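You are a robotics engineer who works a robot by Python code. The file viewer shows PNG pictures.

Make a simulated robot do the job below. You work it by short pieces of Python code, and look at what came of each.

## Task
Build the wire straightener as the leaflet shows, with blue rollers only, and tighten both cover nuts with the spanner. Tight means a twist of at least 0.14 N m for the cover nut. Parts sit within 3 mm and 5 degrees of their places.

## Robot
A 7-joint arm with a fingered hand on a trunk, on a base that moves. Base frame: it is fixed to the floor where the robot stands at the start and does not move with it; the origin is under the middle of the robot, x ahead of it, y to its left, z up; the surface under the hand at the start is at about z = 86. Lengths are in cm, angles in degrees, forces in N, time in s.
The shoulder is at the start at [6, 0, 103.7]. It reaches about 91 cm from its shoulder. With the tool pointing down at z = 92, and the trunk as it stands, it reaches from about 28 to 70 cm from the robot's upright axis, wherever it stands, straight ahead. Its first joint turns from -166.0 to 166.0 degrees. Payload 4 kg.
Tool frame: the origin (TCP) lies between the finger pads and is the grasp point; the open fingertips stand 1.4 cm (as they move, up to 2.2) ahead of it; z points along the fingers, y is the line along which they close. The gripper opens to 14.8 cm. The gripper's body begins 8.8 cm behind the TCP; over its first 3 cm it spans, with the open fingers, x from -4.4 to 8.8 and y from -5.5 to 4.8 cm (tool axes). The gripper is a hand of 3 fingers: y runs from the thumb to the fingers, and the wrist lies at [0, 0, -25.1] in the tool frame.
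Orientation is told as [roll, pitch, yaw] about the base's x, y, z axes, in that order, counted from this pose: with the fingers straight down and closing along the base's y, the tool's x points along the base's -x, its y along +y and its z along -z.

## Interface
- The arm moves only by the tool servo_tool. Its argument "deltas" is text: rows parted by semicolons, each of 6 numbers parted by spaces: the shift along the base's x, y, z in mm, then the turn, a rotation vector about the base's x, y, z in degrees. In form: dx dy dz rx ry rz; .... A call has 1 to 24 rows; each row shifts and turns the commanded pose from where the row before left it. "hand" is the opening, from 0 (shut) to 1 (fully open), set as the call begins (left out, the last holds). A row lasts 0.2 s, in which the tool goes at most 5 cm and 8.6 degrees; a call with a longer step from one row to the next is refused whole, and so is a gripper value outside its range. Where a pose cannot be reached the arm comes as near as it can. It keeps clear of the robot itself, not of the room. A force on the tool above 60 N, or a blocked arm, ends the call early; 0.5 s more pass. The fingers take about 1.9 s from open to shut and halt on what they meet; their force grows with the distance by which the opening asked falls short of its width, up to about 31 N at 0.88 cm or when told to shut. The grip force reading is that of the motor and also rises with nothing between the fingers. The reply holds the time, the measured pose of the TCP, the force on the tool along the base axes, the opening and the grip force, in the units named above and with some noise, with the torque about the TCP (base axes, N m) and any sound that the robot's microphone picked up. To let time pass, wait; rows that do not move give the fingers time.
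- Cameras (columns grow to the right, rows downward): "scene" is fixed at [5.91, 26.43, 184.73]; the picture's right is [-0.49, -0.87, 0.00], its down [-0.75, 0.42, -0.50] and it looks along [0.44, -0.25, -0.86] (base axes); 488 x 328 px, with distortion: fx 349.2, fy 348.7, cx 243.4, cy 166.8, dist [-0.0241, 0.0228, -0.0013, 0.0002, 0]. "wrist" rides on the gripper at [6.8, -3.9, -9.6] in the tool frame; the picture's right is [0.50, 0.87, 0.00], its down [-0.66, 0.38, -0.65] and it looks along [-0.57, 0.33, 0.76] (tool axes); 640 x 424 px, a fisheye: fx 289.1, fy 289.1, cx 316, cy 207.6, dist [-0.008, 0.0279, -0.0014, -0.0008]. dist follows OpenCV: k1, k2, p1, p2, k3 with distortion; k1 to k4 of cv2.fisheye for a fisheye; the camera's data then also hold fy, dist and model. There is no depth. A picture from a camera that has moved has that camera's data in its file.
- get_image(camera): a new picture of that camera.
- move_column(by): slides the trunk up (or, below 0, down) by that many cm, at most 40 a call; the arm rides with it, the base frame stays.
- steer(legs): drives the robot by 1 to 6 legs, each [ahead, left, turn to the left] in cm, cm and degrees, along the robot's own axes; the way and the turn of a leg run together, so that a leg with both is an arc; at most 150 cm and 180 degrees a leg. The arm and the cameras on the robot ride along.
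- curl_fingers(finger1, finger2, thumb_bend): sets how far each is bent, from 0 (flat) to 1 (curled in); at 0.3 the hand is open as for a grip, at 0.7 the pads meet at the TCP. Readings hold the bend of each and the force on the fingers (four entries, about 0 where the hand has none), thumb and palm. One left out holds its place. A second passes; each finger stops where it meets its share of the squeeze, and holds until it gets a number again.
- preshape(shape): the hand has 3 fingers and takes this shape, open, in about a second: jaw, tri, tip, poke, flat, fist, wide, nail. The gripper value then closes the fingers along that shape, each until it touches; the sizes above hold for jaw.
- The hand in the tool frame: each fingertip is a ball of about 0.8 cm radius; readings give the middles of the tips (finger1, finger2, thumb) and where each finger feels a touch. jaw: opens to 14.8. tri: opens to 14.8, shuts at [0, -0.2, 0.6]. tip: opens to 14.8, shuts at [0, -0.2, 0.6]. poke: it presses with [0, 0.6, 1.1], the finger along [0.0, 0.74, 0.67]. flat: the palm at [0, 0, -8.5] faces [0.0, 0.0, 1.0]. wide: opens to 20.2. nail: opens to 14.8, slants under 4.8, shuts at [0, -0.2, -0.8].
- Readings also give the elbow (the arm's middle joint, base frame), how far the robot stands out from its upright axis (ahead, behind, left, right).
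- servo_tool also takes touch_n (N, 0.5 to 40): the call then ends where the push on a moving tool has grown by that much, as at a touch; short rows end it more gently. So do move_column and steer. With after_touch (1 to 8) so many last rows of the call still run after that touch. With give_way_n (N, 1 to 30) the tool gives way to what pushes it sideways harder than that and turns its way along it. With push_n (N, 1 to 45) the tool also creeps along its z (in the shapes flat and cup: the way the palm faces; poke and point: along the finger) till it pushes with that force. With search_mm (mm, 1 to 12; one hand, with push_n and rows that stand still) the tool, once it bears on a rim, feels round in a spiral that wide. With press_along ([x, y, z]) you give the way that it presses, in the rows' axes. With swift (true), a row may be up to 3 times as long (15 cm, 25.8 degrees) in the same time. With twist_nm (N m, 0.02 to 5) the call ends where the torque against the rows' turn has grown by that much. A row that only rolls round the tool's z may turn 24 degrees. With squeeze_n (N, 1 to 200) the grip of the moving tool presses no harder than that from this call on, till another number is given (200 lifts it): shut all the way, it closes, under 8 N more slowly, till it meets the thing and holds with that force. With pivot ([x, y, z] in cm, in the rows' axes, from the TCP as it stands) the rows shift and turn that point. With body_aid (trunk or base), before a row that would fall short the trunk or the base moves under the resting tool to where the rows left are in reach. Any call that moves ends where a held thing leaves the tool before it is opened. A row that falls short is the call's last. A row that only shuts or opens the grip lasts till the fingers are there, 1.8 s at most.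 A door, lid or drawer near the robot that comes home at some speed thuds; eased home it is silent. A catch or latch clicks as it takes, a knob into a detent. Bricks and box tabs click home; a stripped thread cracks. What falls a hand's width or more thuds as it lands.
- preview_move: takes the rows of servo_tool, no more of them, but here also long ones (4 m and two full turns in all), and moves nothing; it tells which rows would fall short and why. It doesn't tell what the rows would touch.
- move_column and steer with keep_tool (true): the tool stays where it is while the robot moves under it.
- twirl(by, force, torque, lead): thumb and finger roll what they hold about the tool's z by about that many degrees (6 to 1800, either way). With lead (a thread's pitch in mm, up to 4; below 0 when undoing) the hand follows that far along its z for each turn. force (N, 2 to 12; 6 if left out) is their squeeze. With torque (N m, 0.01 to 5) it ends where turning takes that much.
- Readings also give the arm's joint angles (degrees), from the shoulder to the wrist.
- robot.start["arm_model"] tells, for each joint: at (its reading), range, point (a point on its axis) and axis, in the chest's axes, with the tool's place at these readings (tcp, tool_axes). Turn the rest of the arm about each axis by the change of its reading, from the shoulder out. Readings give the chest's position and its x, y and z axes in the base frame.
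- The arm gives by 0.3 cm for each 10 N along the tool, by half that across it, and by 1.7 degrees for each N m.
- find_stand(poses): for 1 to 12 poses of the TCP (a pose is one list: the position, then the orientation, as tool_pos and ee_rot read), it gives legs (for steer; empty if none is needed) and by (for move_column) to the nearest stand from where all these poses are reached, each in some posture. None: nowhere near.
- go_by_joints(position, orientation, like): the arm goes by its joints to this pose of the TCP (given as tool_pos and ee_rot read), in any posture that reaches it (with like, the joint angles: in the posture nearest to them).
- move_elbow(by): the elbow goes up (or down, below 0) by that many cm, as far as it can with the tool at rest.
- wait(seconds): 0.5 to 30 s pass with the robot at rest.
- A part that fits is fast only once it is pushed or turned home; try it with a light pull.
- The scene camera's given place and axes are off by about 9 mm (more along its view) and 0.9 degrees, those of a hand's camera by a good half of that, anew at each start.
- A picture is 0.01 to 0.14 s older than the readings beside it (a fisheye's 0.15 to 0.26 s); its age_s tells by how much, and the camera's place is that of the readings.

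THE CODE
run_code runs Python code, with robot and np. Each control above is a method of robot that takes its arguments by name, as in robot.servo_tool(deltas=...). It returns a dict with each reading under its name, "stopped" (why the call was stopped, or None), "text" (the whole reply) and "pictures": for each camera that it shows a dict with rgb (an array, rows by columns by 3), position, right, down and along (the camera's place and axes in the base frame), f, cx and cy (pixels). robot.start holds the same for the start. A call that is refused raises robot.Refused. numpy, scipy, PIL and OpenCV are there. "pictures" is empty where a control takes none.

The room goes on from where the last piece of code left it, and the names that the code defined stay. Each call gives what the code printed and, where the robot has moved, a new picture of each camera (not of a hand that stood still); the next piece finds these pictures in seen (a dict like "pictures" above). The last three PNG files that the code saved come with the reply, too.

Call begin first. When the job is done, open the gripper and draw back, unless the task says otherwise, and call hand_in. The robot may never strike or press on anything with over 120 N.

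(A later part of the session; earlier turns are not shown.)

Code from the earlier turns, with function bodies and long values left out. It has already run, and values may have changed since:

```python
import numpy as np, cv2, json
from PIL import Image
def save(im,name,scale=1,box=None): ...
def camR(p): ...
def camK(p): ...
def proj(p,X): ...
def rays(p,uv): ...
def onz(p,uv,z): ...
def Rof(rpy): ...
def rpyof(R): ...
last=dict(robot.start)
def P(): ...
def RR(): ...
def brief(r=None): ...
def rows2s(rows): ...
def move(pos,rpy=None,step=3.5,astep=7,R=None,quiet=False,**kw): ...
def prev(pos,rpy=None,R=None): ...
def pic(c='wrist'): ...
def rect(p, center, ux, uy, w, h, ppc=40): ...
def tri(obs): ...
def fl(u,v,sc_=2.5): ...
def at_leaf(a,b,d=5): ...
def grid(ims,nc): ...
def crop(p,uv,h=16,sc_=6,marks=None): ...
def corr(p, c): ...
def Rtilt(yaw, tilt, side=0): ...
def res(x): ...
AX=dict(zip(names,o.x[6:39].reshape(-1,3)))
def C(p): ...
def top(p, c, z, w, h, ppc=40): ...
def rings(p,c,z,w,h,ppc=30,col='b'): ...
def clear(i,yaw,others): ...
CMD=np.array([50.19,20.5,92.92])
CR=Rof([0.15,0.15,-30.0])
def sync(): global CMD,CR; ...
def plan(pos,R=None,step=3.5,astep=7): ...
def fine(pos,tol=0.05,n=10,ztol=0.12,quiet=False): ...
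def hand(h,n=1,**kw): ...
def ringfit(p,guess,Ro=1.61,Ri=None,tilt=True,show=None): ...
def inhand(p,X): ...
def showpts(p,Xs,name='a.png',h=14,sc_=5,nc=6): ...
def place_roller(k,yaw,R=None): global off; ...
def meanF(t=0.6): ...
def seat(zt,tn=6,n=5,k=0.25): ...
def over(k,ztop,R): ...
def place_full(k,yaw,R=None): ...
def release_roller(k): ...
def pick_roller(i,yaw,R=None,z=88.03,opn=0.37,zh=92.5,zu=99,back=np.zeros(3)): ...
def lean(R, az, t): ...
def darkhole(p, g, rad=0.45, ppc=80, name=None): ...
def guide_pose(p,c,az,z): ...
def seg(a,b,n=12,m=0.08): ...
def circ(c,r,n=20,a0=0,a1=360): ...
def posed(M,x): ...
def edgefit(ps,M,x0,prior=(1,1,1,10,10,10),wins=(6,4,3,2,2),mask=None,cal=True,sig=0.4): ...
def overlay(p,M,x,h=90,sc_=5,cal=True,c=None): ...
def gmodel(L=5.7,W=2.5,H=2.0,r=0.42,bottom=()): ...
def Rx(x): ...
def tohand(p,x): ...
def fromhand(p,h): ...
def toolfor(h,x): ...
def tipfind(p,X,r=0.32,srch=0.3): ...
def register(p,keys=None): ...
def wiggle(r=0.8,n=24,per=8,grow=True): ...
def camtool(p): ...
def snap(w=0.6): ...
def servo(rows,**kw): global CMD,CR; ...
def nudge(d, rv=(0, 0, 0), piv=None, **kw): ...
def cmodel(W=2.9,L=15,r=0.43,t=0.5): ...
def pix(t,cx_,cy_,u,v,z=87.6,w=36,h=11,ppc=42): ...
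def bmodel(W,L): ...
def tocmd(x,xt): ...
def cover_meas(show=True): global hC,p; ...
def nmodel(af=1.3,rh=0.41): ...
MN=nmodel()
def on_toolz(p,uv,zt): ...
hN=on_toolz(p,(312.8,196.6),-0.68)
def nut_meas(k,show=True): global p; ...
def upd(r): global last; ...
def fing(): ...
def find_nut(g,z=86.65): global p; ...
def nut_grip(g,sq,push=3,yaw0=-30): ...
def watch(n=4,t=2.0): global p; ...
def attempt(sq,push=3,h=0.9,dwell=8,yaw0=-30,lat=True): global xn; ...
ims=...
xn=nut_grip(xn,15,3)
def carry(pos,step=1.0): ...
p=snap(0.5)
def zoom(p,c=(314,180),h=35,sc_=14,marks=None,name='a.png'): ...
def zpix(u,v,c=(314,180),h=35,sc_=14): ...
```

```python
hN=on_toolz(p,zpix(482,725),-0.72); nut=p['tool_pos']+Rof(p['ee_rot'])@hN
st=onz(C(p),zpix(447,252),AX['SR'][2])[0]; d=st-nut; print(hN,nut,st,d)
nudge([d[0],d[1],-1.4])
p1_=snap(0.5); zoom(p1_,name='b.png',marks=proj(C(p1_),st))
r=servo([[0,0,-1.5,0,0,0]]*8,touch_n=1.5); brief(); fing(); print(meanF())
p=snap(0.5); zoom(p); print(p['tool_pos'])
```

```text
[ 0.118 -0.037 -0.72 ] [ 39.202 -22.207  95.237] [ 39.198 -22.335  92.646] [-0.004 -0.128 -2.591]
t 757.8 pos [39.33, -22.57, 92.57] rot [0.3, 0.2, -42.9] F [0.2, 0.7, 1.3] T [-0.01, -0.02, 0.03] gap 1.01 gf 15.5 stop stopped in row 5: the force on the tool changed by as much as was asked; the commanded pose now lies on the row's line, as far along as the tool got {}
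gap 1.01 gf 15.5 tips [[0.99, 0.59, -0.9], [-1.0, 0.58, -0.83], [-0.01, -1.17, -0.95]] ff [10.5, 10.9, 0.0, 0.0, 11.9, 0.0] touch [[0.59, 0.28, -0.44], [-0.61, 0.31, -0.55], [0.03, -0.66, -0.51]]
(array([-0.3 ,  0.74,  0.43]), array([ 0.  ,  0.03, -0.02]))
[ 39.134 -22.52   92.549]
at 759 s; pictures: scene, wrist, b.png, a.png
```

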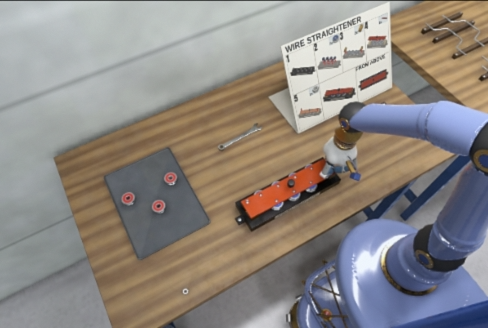

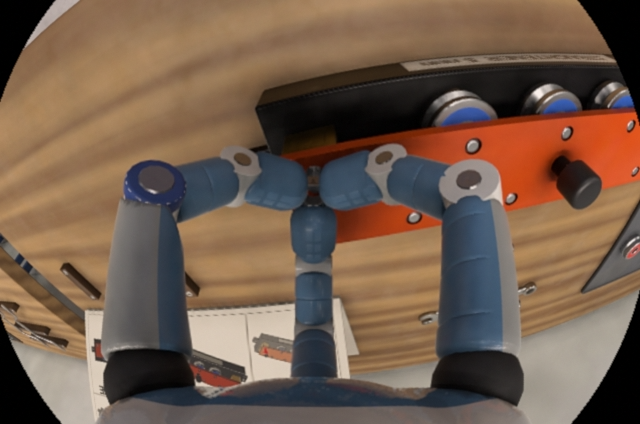

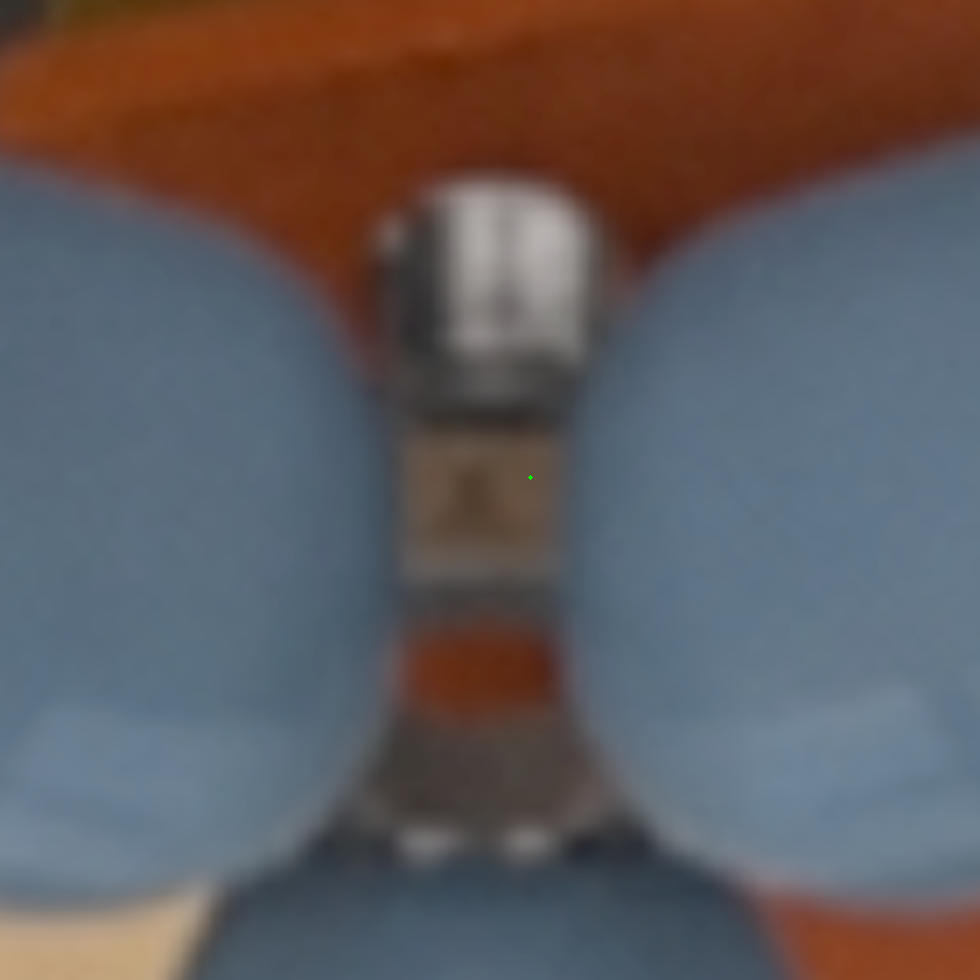

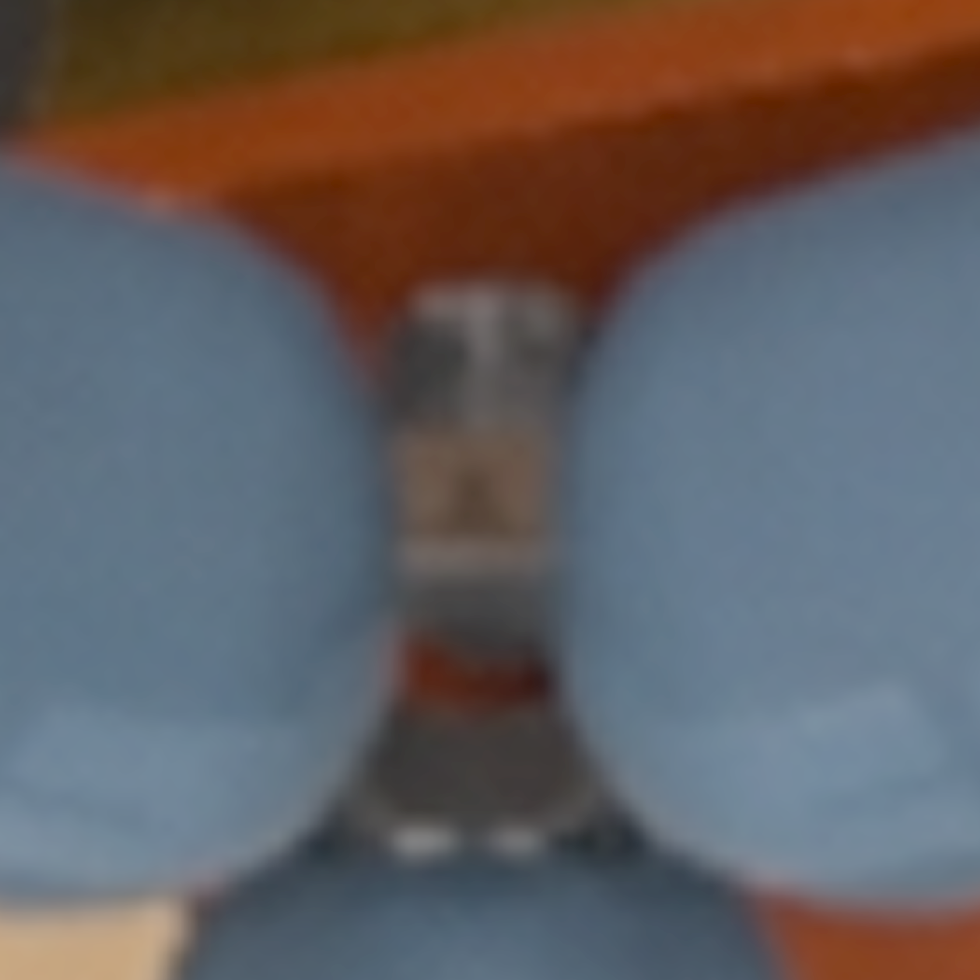

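```python
print(last["joints allow a turn about the tool's z of"] if "joints allow a turn about the tool's z of" in last else None,last['joint angles'])
nudge([-0.05,0.07,0]); 
r=servo([[0]*6]*3,push_n=2.5); brief(); print(meanF(0.5)); fing()
r=servo([[0,0,0,0,0,-10]]*6,push_n=2.5,twist_nm=0.12); brief(); print(meanF(0.5)); fing()
p=snap(0.5); zoom(p); print(p['tool_pos'],last['joint angles'])
```

```text
None [-2.9, 6.2, 3.2, 126.6, -0.1, 47.1, -41.2]
t 760.1 pos [39.18, -22.46, 92.52] rot [0.3, 0.1, -42.9] F [-1.2, -0.1, 0.9] T [0.01, 0.02, 0.02] gap 0.96 gf 15.3 stop None {}
(array([-1.02,  0.05,  0.87]), array([-0.01,  0.01, -0.03]))
gap 0.96 gf 14.8 tips [[1.09, 0.38, -0.89], [-0.94, 0.55, -0.86], [-0.01, -1.17, -0.95]] ff [10.7, 10.6, 0.0, 0.1, 12.4, 0.1] touch [[0.59, 0.33, -0.32], [-0.46, 0.27, -0.37], [0.08, -0.7, -0.5]]
t 762.2 pos [39.18, -22.51, 92.36] rot [0.2, 0.0, -103.1] F [0.8, -0.3, 1.6] T [-0.03, 0.01, -0.01] gap 0.97 gf 15.3 stop None {}
(array([ 0.  , -0.15,  0.84]), array([-0.02, -0.03,  0.  ]))
gap 0.97 gf 14.3 tips [[1.09, 0.38, -0.89], [-0.94, 0.55, -0.86], [-0.01, -1.17, -0.95]] ff [11.5, 11.4, 0.0, 0.0, 12.1, 0.0] touch [[0.59, 0.3, -0.48], [-0.48, 0.31, -0.37], [0.02, -0.7, -0.44]]
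[ 39.209 -22.505  92.485] [-7.5, 6.2, -1.2, 126.9, 0.0, 46.7, 19.0]
at 763 s; pictures: scene, wrist, a.png
```

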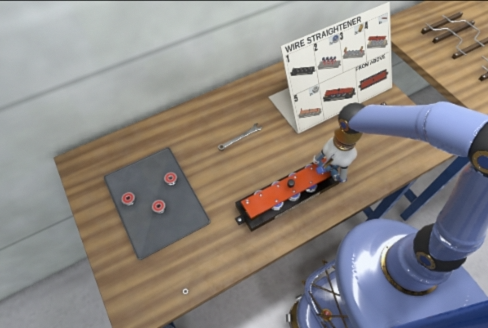

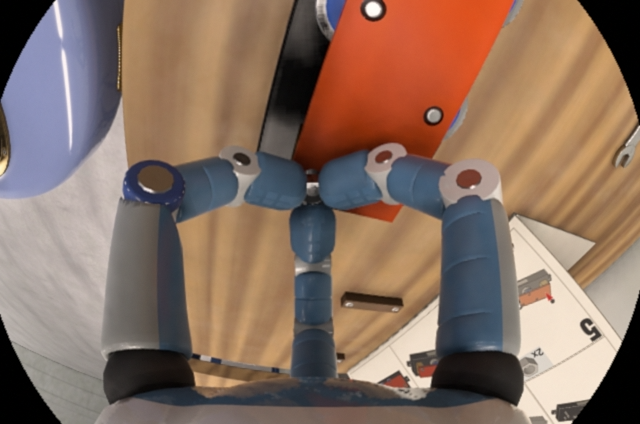

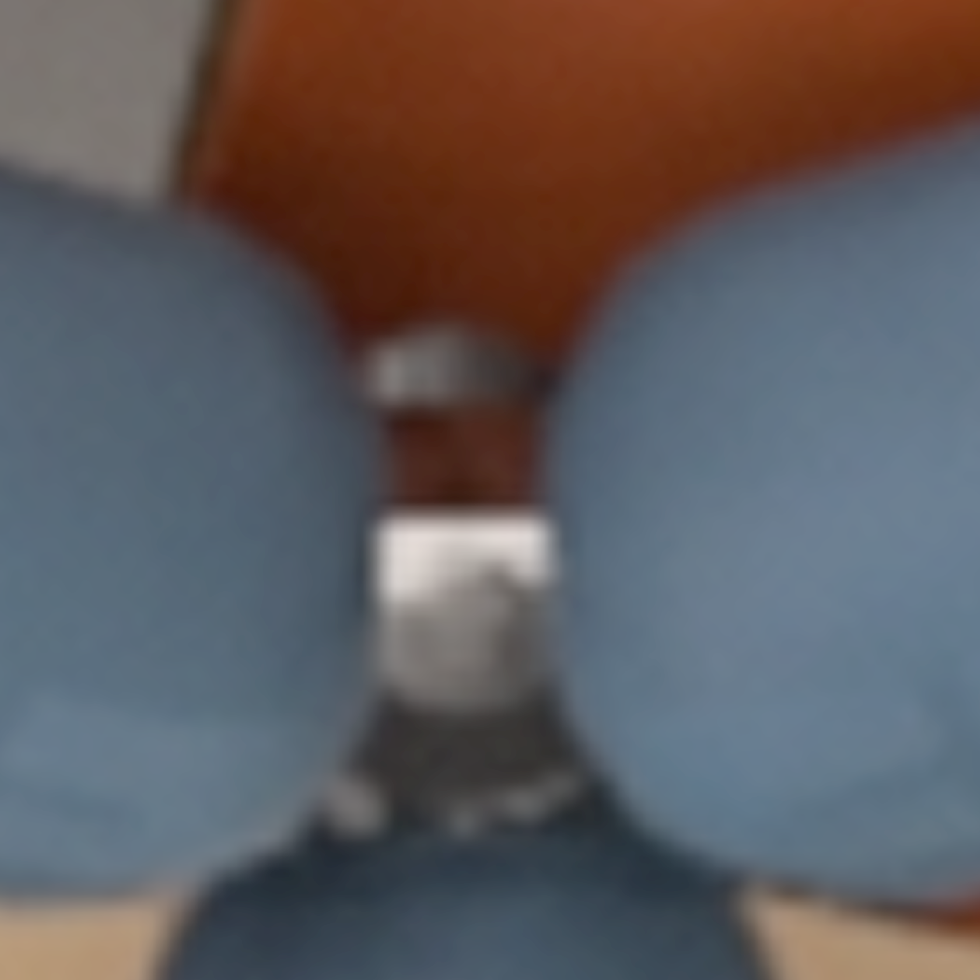

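```python
r=servo([[0,0,0,0,0,-10]]*14,push_n=2.5,twist_nm=0.12); brief(); print(meanF(0.5),last['joint angles']); fing()
p=snap(0.5); zoom(p,name='b.png'); print(p['tool_pos'])
r=servo([[0,0,0.7,0,0,0]]*4,touch_n=3); brief(); print(meanF(0.5)); fing()
p=snap(0.5); zoom(p); print(p['tool_pos'])
```

```text
t 766.5 pos [38.99, -22.4, 92.35] rot [0.5, 0.0, 116.8] F [-2.6, -1.0, 3.0] T [-0.01, -0.01, -0.02] gap 0.97 gf 14.7 stop None {}
(array([-4.03, -0.4 ,  4.06]), array([ 0.03, -0.04,  0.  ])) [-17.8, 6.8, -12.1, 126.4, 1.8, 47.4, 157.6]
gap 0.97 gf 15.3 tips [[1.05, 0.59, -0.91], [-1.01, 0.54, -0.9], [-0.01, -1.17, -0.95]] ff [12.8, 13.8, 0.0, 0.0, 10.8, 0.0] touch [[0.47, 0.43, -0.31], [-0.56, 0.3, -0.25], [0.06, -0.72, -0.4]]
[ 39.155 -22.532  92.326]
t 768.8 pos [38.98, -22.4, 92.37] rot [0.5, 0.1, 117.0] F [0.9, 0.0, 0.1] T [0.03, 0.01, 0.04] gap 0.97 gf 15.2 stop stopped in row 4: the force on the tool changed by as much as was asked; the commanded pose now lies on the row's line, as far along as the tool got {}
(array([-1.05,  0.17,  0.6 ]), array([ 0.05, -0.03,  0.02]))
gap 0.97 gf 15.3 tips [[1.01, 0.52, -0.9], [-1.01, 0.55, -0.86], [-0.01, -1.17, -0.95]] ff [11.1, 12.4, 0.0, 0.1, 11.1, 0.0] touch [[0.65, 0.31, -0.37], [-0.56, 0.25, -0.32], [0.03, -0.67, -0.36]]
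[ 39.042 -22.406  92.41 ]
at 770 s; pictures: scene, wrist, b.png, a.png
```

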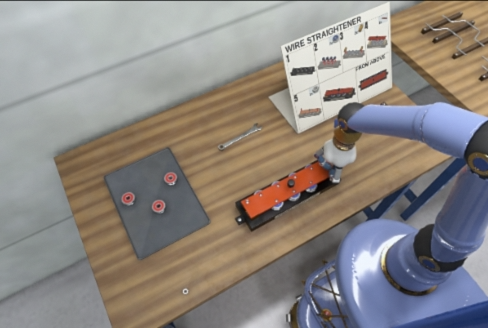

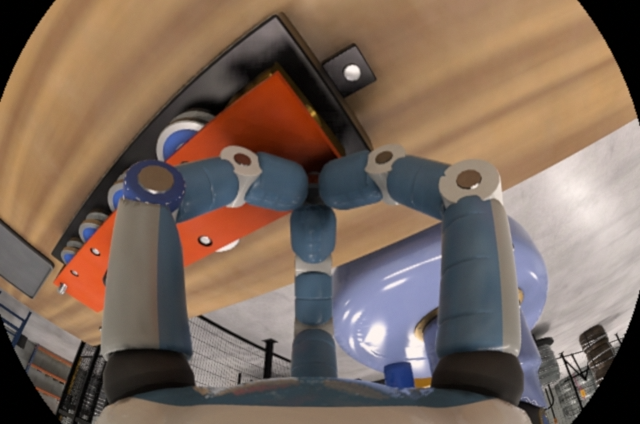

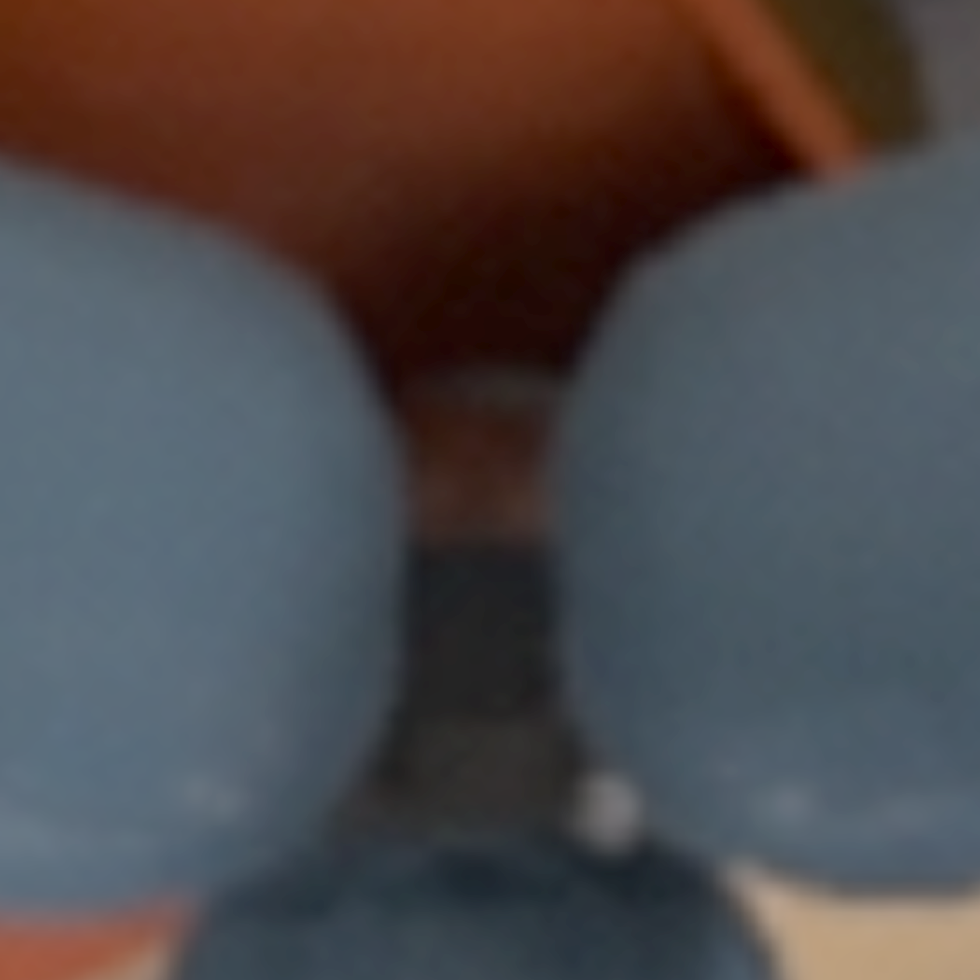

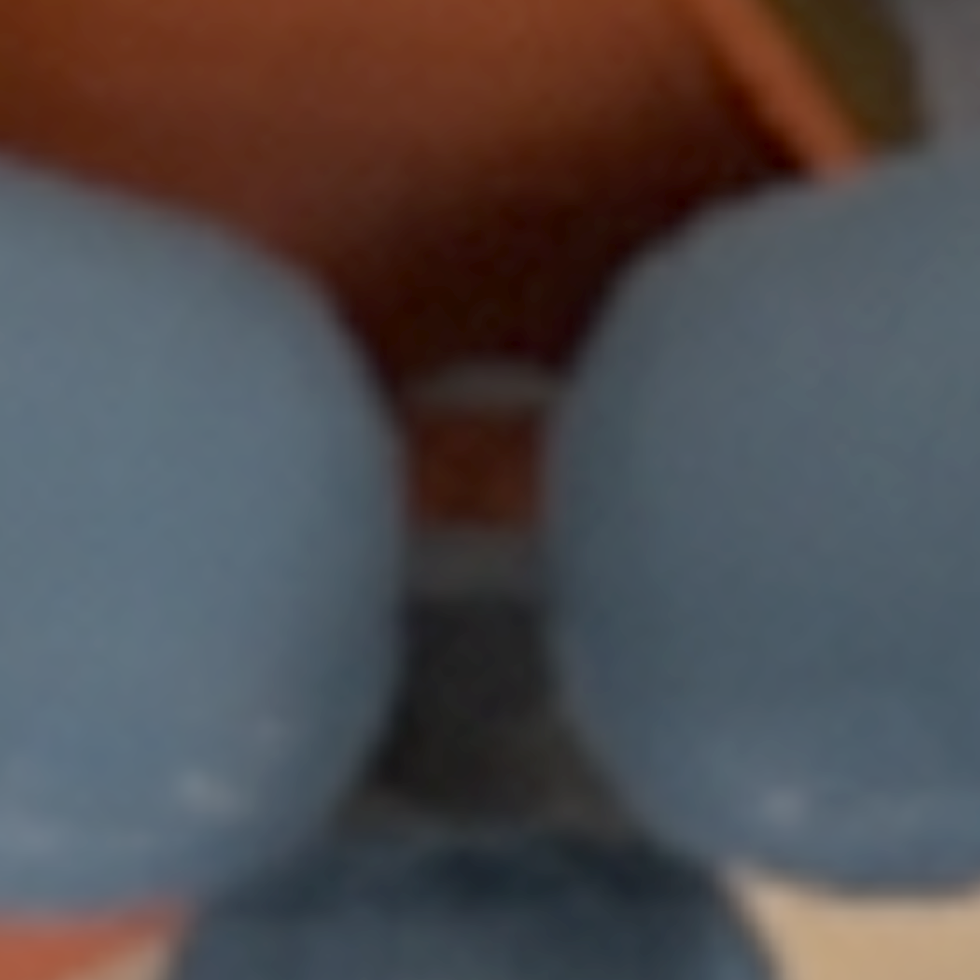

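```python
for i in range(3):
    r=servo([[0,0,0.6,0,0,0]]); F,Tq=meanF(0.5); print(F,P())
    if F[2]<-1.5: break
fing(); p=snap(0.5); zoom(p); print(p['tool_pos'])
```

```text
[-0.52  0.12 -2.19] [ 38.98 -22.4   92.38]
gap 0.96 gf 14.8 tips [[1.01, 0.52, -0.9], [-1.01, 0.55, -0.86], [-0.01, -1.17, -0.95]] ff [10.5, 11.4, 0.0, 0.0, 10.9, 0.0] touch [[0.59, 0.34, -0.29], [-0.49, 0.34, -0.34], [0.05, -0.67, -0.3]]
[ 39.037 -22.405  92.417]
at 771 s; pictures: scene, wrist, a.png
```

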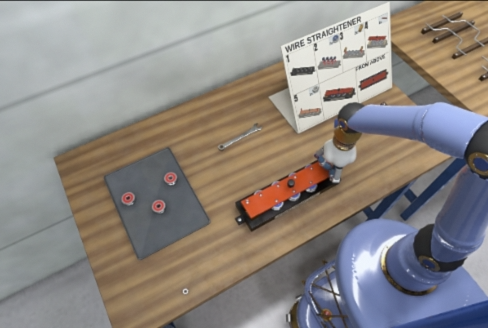

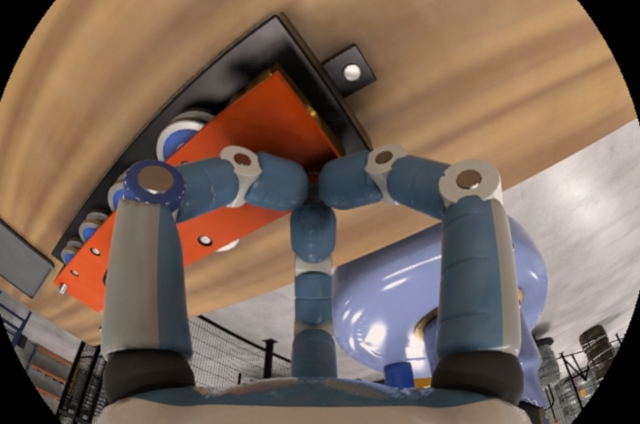

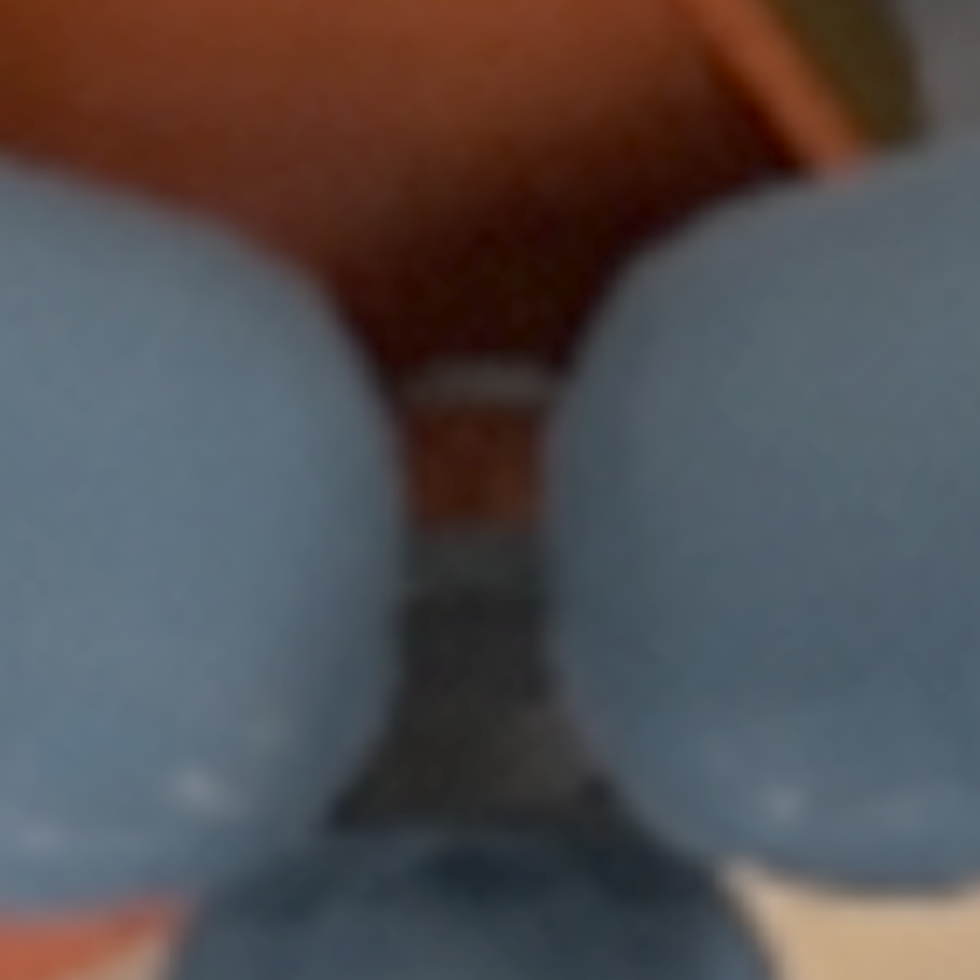

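```python
def roll(total,step=20,**kw):
    n=int(np.ceil(abs(total)/step)); return servo([[0,0,0,0,0,total/n]]*n,**kw)
def nut_on_stud(k,z0,show=None):
    global p
    p=snap(0.5); c=AX[k]
    M_=MN[:30]
    best=sorted([edgefit(p,M_,[c[0],c[1],z0,0,0,a],prior=(.15,.15,.15,.1,.1,20),wins=(4,2,1.5,1.5)) for a in (0,15,30,45)],key=lambda t:t[1])
    x=best[0][0]; print('nut on stud',x,best[0][1],'tool',p['tool_pos'],p['ee_rot'][2])
    if show: Image.fromarray(overlay(p,M_,x,h=35,sc_=12)).save(show)
    return x
servo([[0,0,-0.6,0,0,0]])
hand(0.15); fing()
roll(300); brief(); print(last['joint angles'])
yaw_now=last['ee_rot'][2]
move([39.15,-22.45,92.25],[0,0,yaw_now],quiet=True)
p=snap(0.5); zoom(p,c=(314,190),name='b.png'); print(p['tool_pos'])
hand(0,2,squeeze_n=8); print(meanF(0.5)); fing()
r=roll(-300,15,push_n=1,twist_nm=0.08); brief(); print(meanF(0.5),last['joint angles']); fing()
p=snap(0.5); zoom(p,c=(314,190)); print(p['tool_pos'])
```

```text
gap 2.18 gf 0.1 tips [[1.64, 0.91, -0.83], [-1.64, 0.87, -0.87], [0.04, -1.86, -0.86]] ff [0.0, 0.0, 0.0, 0.0, 0.0, 0.0] touch None
t 776.4 pos [39.11, -22.44, 92.5] rot [0.3, 0.2, 57.0] F [1.3, 1.0, -0.2] T [0.01, 0.02, -0.03] gap 2.24 gf 0.1 stop None {}
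[4.8, 6.5, 11.6, 126.5, -1.6, 47.4, -139.4]
[ 39.103 -22.435  92.38 ]
(array([-0.82, -0.5 ,  1.12]), array([-0.03,  0.01,  0.02]))
gap 0.97 gf 6.6 tips [[1.1, 0.58, -0.84], [-1.1, 0.63, -0.91], [-0.07, -1.23, -0.95]] ff [4.7, 3.5, 0.0, 0.0, 3.8, 0.0] touch [[0.66, 0.29, -0.68], [-0.59, 0.29, -0.68], [0.06, -0.59, -0.7]]
t 783.8 pos [39.08, -22.5, 92.35] rot [-0.4, -0.2, 117.0] F [-2.8, 1.0, 1.4] T [-0.01, 0.02, 0.03] gap 0.96 gf 8.5 stop None {}
(array([-2.06,  1.2 ,  0.94]), array([-0.03,  0.01,  0.02])) [-17.3, 6.4, -11.8, 127.1, 2.1, 46.3, 157.0]
gap 0.96 gf 7.7 tips [[0.96, 0.63, -0.88], [-1.1, 0.63, -0.91], [-0.07, -1.23, -0.95]] ff [5.2, 6.6, 0.0, 0.1, 5.5, 0.0] touch [[0.51, 0.32, -0.44], [-0.6, 0.33, -0.36], [-0.03, -0.71, -0.36]]
[ 39.171 -22.49   92.273]
at 785 s; pictures: scene, wrist, b.png, a.png
```

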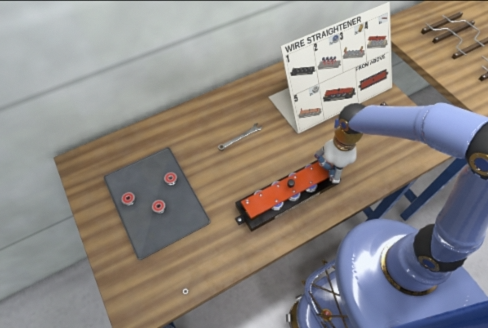

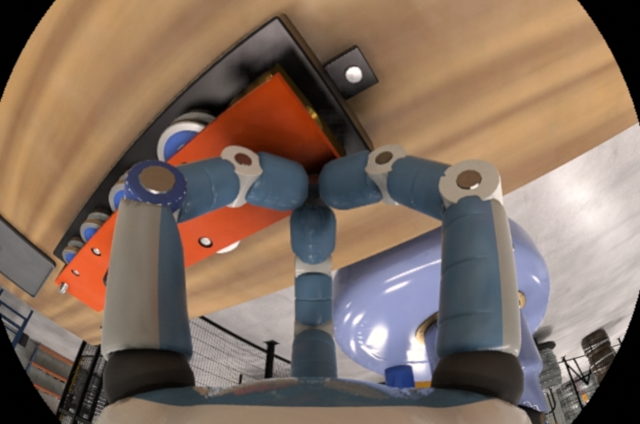

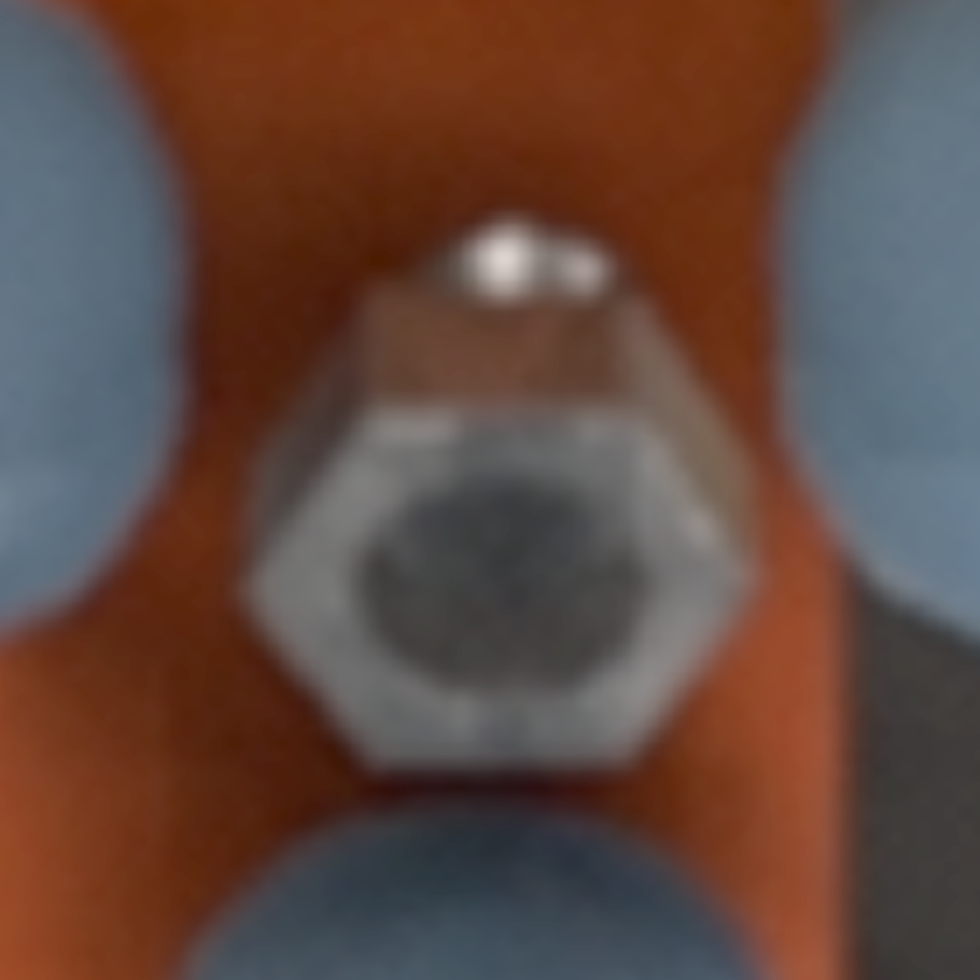

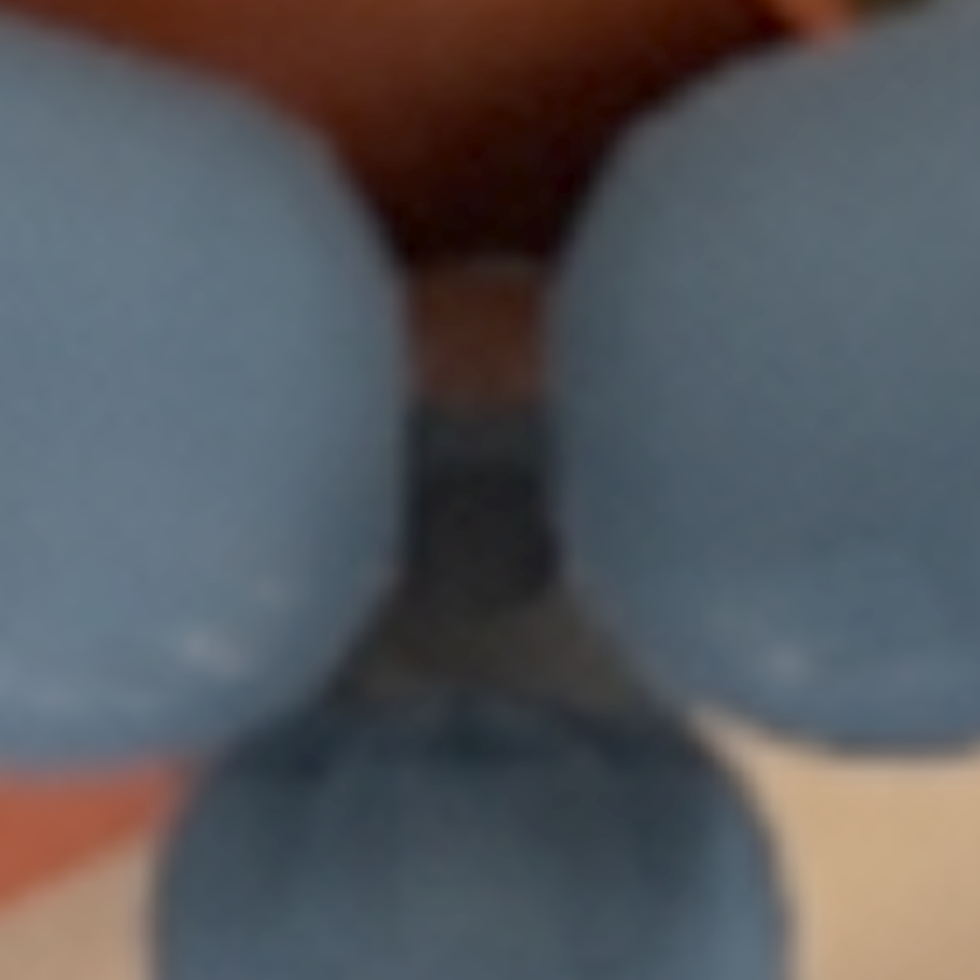

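```python
def stroke(k,xy,z,yaw_start,ang=300,tw=0.07,show=None):
    hand(0.15)
    cur=rpyof(CR)[2]; d=(yaw_start-cur)%360
    if d>1 and d<359: roll(d)
    move([xy[0],xy[1],z],[0,0,yaw_start],quiet=True)
    x=nut_on_stud(k,z+0.75,show)
    # keep the fingers on the flats
    dy=((x[5]-30-p['ee_rot'][2])+30)%60-30
    if abs(dy)>5: print('realign',dy); roll(dy)
    hand(0,2,squeeze_n=8)
    r=roll(-ang,12.5,push_n=1,twist_nm=tw); F,Tq=meanF(0.5)
    print('   end',P(),'yaw',last['ee_rot'][2],'F',F,'T',Tq,'gap',last['finger_gap'],r['stopped'])
    return x,r
XYR=np.array([39.1,-22.45]); z=92.15; HR=[]
for i in range(5):
    x,r=stroke('SR',XYR,z,57,show='a.png'); HR.append(x[2]); z=max(91.72,z-0.105)
    if r['stopped']: break
```

```text
nut on stud [ 39.167 -22.746  93.071   0.01   -0.022  27.379] 0.15 tool [ 39.286 -22.494  91.981] 57.174453594615954
   end [ 39.12 -22.46  91.82] yaw 117.3 F [0.34 0.11 0.89] T [0.   0.01 0.  ] gap 0.91 None
nut on stud [ 39.116 -22.624  93.006   0.013  -0.018  27.463] 0.11 tool [ 39.187 -22.447  92.074] 56.87218836623277
   end [ 39.11 -22.43  91.91] yaw 116.8 F [-0.55  0.68  1.27] T [-0.01  0.01  0.  ] gap 1.08 None
nut on stud [ 39.185 -22.805  92.958   0.018  -0.026  29.397] 0.19 tool [ 39.243 -22.566  91.9  ] 57.05026271833668
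   end [ 39.08 -22.52  91.56] yaw 116.9 F [-0.45 -0.01  3.42] T [ 0.03 -0.01 -0.01] gap 1.2 None
nut on stud [ 39.152 -22.649  92.72    0.004  -0.011  30.547] 0.1 tool [ 39.017 -23.242  91.862] 55.63236875727399
   end [ 39.29 -21.77  91.7 ] yaw -11.3 F [-2.01 -1.86 -0.34] T [-0.07 -0.03  0.1 ] gap 1.56 stopped in row 7: the torque grew by the amount asked; the commanded pose is now the measured one
at 833 s; pictures: scene, wrist, a.png
```

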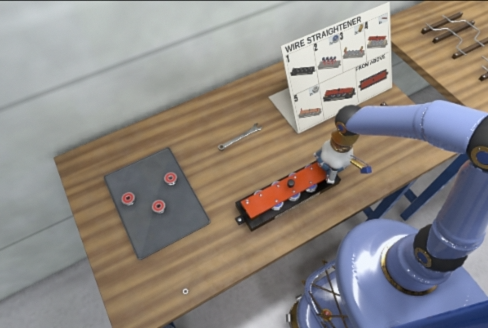

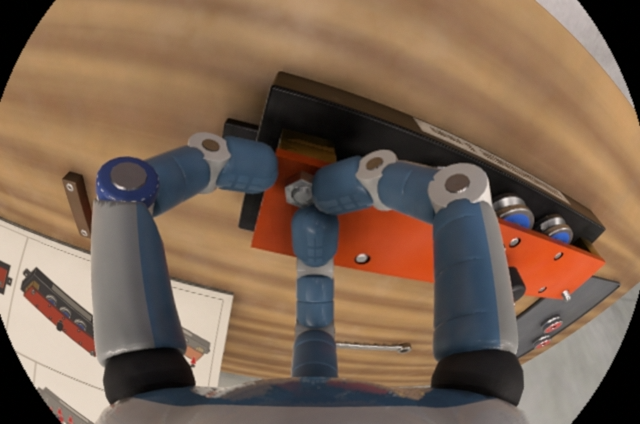

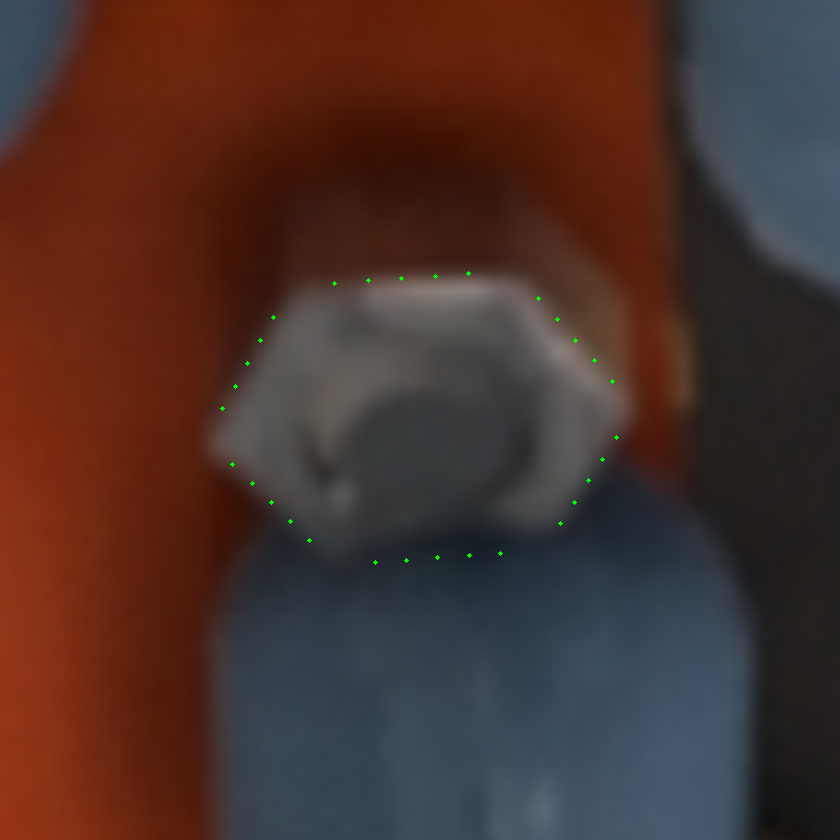

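```python
fing(); sync()
hand(0.17); print(meanF(0.5)); 
servo([[0,0,3,0,0,0]]*5,touch_n=6); brief(); sync()
move([39.15,-22.45,95],[0,0,-30],hand=0.3,quiet=True)
Q=[snap()]
move([39.15,-22.45,95],[0,0,57],quiet=True); Q.append(snap())
move([39.15,-22.45,95],[0,0,-110],quiet=True); Q.append(snap())
Image.fromarray(np.hstack([crop(t,proj(C(t),[39.15,-22.45,92.2])[0],26,10) for t in Q])).save('a.png')
best=sorted([edgefit(Q,MN[:30],[39.15,-22.45,92.6,0,0,a],prior=(.15,.15,.3,.1,.1,20),wins=(3,2,1.5,1.5)) for a in (0,15,30,45)],key=lambda t:t[1]); print(best[:2])
```

```text
gap 1.56 gf 7.9 tips [[0.7, 0.36, -0.78], [-0.86, 0.63, -1.18], [0.03, -2.54, -0.51]] ff [9.1, 0.4, 0.0, 0.1, 10.2, 0.0] touch [[0.38, -0.02, -0.7], [-0.56, -0.08, -0.54], [0.43, -2.18, 0.09]]
(array([-0.02, -1.22,  0.5 ]), array([ 0.01, -0.01,  0.02]))
t 838.3 pos [39.35, -21.83, 93.22] rot [0.0, 0.3, -11.8] F [0.1, 0.2, -0.4] T [-0.01, 0.04, 0.0] gap 2.46 gf 0.0 stop None {}
[(array([ 39.169, -22.404,  92.532,  -0.001,   0.001,  51.277]), 0.12, 86), (array([ 39.169, -22.404,  92.532,  -0.003,  -0.001,  -8.648]), 0.13, 86)]
at 849 s; pictures: scene, wrist, a.png
```

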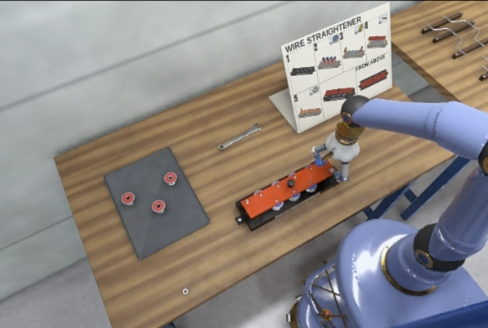

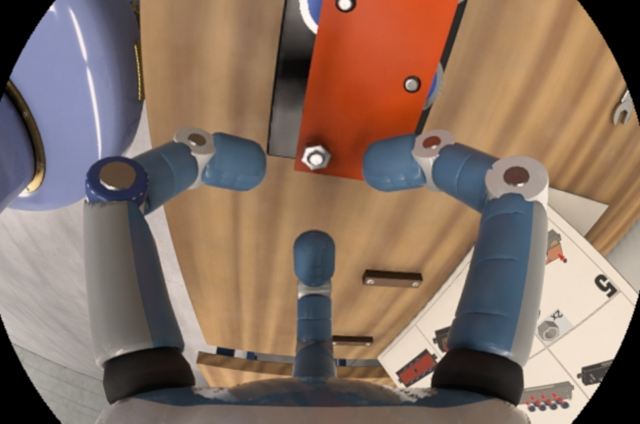

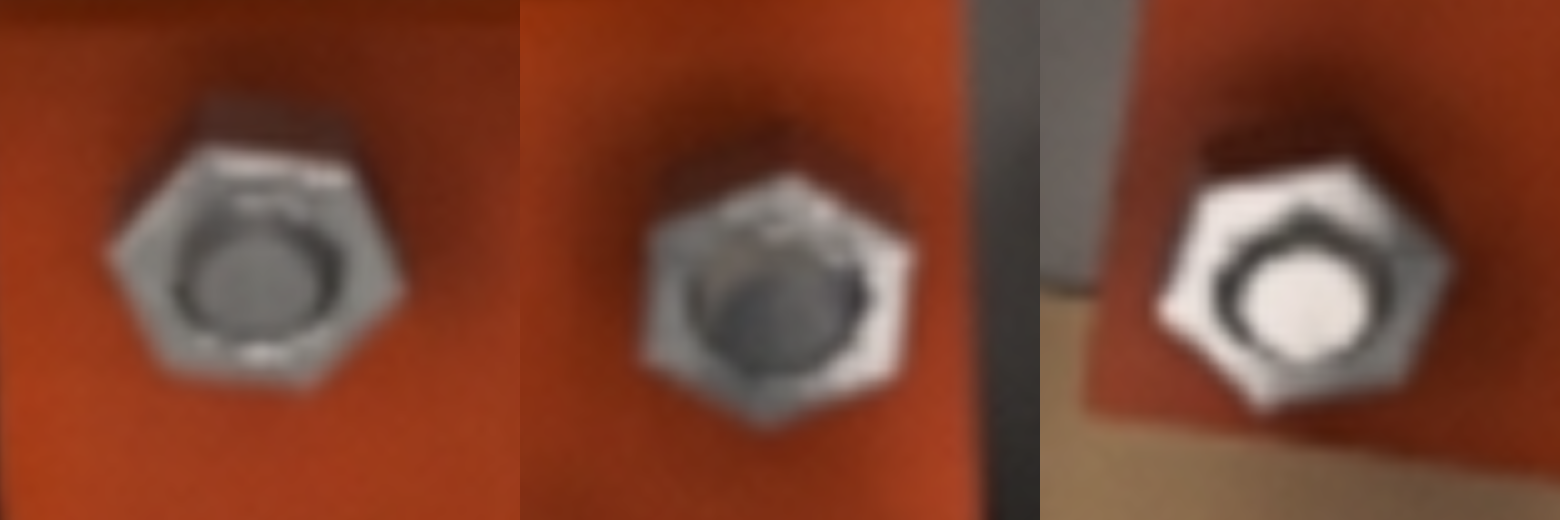

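```python
def stroke(k,xy,z,yaw_start,flat,ang=300,tw=0.07,sq=12):
    # flat: azimuth of a flat's normal (mod 60)
    yw=yaw_start+(((flat-30-yaw_start)+30)%60-30)
    if P()[2]<92.6:
        hand(0.15); move([CMD[0],CMD[1],92.7],quiet=True)
    cur=rpyof(CR)[2]; d=(yw-cur)%360
    if d>1 and d<340: roll(d)
    move([xy[0],xy[1],92.7],[0,0,yw],quiet=True,hand=0.15)
    x=nut_on_stud(k,92.4,'a.png')
    dy=((x[5]-30-p['ee_rot'][2])+30)%60-30
    if abs(dy)>4: print('realign',dy); roll(dy)
    r=move([xy[0],xy[1],z],step=0.3,quiet=True); print('   down',P(),r['force'])
    hand(0,2,squeeze_n=sq); y0=rpyof(CR)[2]; F,Tq=meanF(0.5); print('   grip F',F,last['finger_gap'],last.get('touch'))
    r=roll(-ang,12.5,twist_nm=tw); F,Tq=meanF(0.5)
    turned=(y0-last['ee_rot'][2])%360
    print('   end',P(),'turned',turned,'F',F,'T',Tq,'gap',last['finger_gap'],r['stopped'])
    return (x[5]-turned)%60,r
XYR=np.array([39.13,-22.44]); flat=51.3
for z in (91.85,91.8,91.78):
    flat,r=stroke('SR',XYR,z,57,flat)
    if r['stopped']: break
```

```text
nut on stud [ 39.112 -22.387  92.375  -0.003  -0.001  54.717] 0.16 tool [ 38.969 -22.397  92.798] 81.41173823517117
   down [ 39.15 -22.26  91.96] [0.4, -0.7, -0.2]
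   grip F [-0.27 -0.13  0.7 ] 0.92 [[0.59, 0.29, -0.48], [-0.65, 0.28, -0.53], [0.03, -0.77, -0.69]]
   end [ 39.08 -22.45  91.87] turned 300.319999993603 F [ 2.17 -2.41  0.04] T [0.01 0.   0.01] gap 0.9 None
nut on stud [ 39.126 -22.548  92.448   0.007   0.002  -6.091] 0.1 tool [ 39.11  -22.511  92.785] 84.32883568106853
   down [ 39.19 -22.38  91.78] [0.2, -0.1, 1.0]
   grip F [-0.36  0.06  1.06] 0.87 [[0.59, 0.17, -0.31], [-0.47, 0.36, -0.37], [-0.14, -0.69, -0.49]]
   end [ 39.09 -22.46  92.  ] turned 101.69720393515813 F [-0.58  0.15  1.38] T [-0.01 -0.01  0.08] gap 0.82 stopped in row 9: the torque grew by the amount asked; the commanded pose is now the measured one
at 873 s; pictures: scene, wrist, a.png
```

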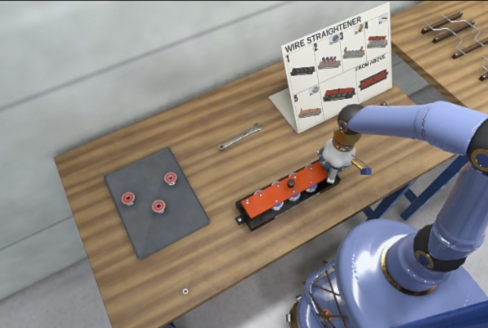

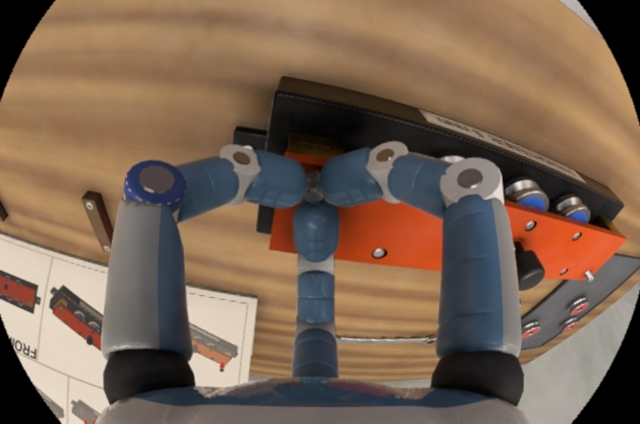

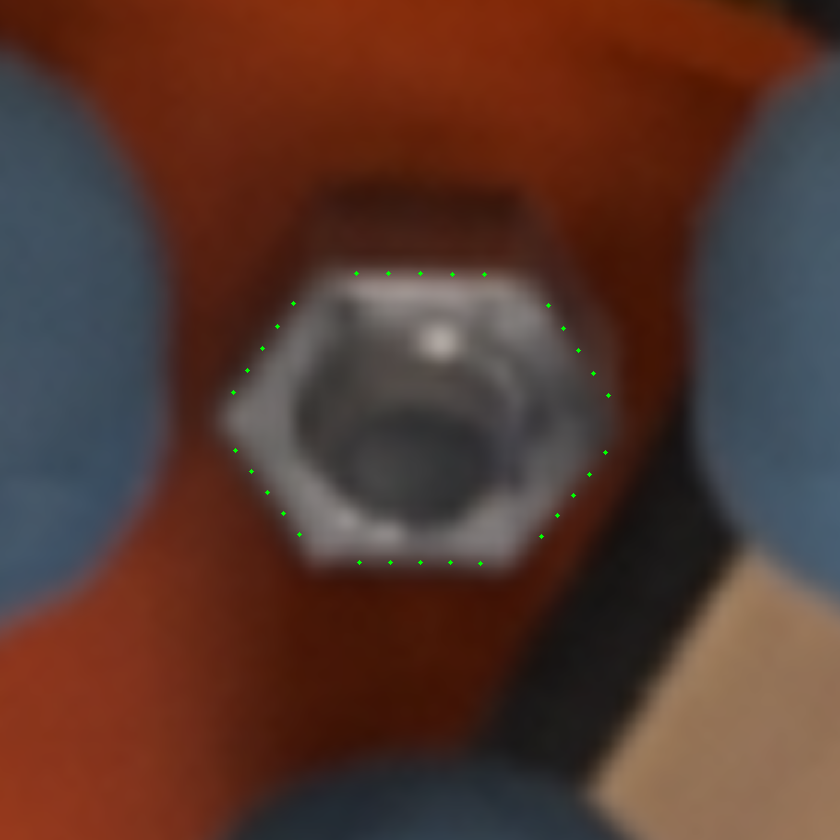

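```python
hand(0.15); sync(); servo([[0,0,3,0,0,0]]*4); 
move([39.15,-22.45,95],[0,0,-30],hand=0.3,quiet=True)
def nut_views(k,yaws=(-30,57,-110),name='a.png'):
    Q=[]
    for yw in yaws:
        move([AX[k][0],AX[k][1],95],[0,0,yw],quiet=True,hand=0.3); Q.append(snap())
    Image.fromarray(np.hstack([crop(t,proj(C(t),[AX[k][0],AX[k][1],92.2])[0],26,10) for t in Q])).save(name)
    best=sorted([edgefit(Q,MN[:30],[AX[k][0],AX[k][1],92.4,0,0,a],prior=(.15,.15,.3,.1,.1,20),wins=(3,2,1.5,1.5)) for a in (0,15,30,45)],key=lambda t:t[1]); print(best[:2])
    return best[0][0],Q
NR,QR=nut_views('SR')
move([40,-22,101],[0,0,-30],quiet=True)
r=upd(robot.steer(legs=[[0,28,0]])); sync(); print(r['robot x, y, heading'],r['chest position'])
move([33,28,100],[0,0,-30],quiet=True,hand=0.17); move([30.5,31.3,92],[0,0,-30])
p=snap(); Image.fromarray(top(C(p),[29.6,31.3],86.65,6,6,100)).save('b.png')
```

```text
[(array([ 39.181, -22.427,  92.291,  -0.011,  -0.014,  33.812]), 0.32, 89), (array([ 39.182, -22.425,  92.29 ,  -0.014,  -0.017,  36.622]), 0.32, 88)]
[-0.08, 1.87, 0.3] [-0.1, 2.13, 103.8]
t 895.1 pos [30.43, 31.31, 91.72] rot [-0.1, 0.2, -29.9] F [0.3, -0.3, 0.8] T [0.01, 0.02, 0.01] gap 2.46 gf 0.0 stop None {}
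at 896 s; pictures: scene, wrist, a.png, b.png
```

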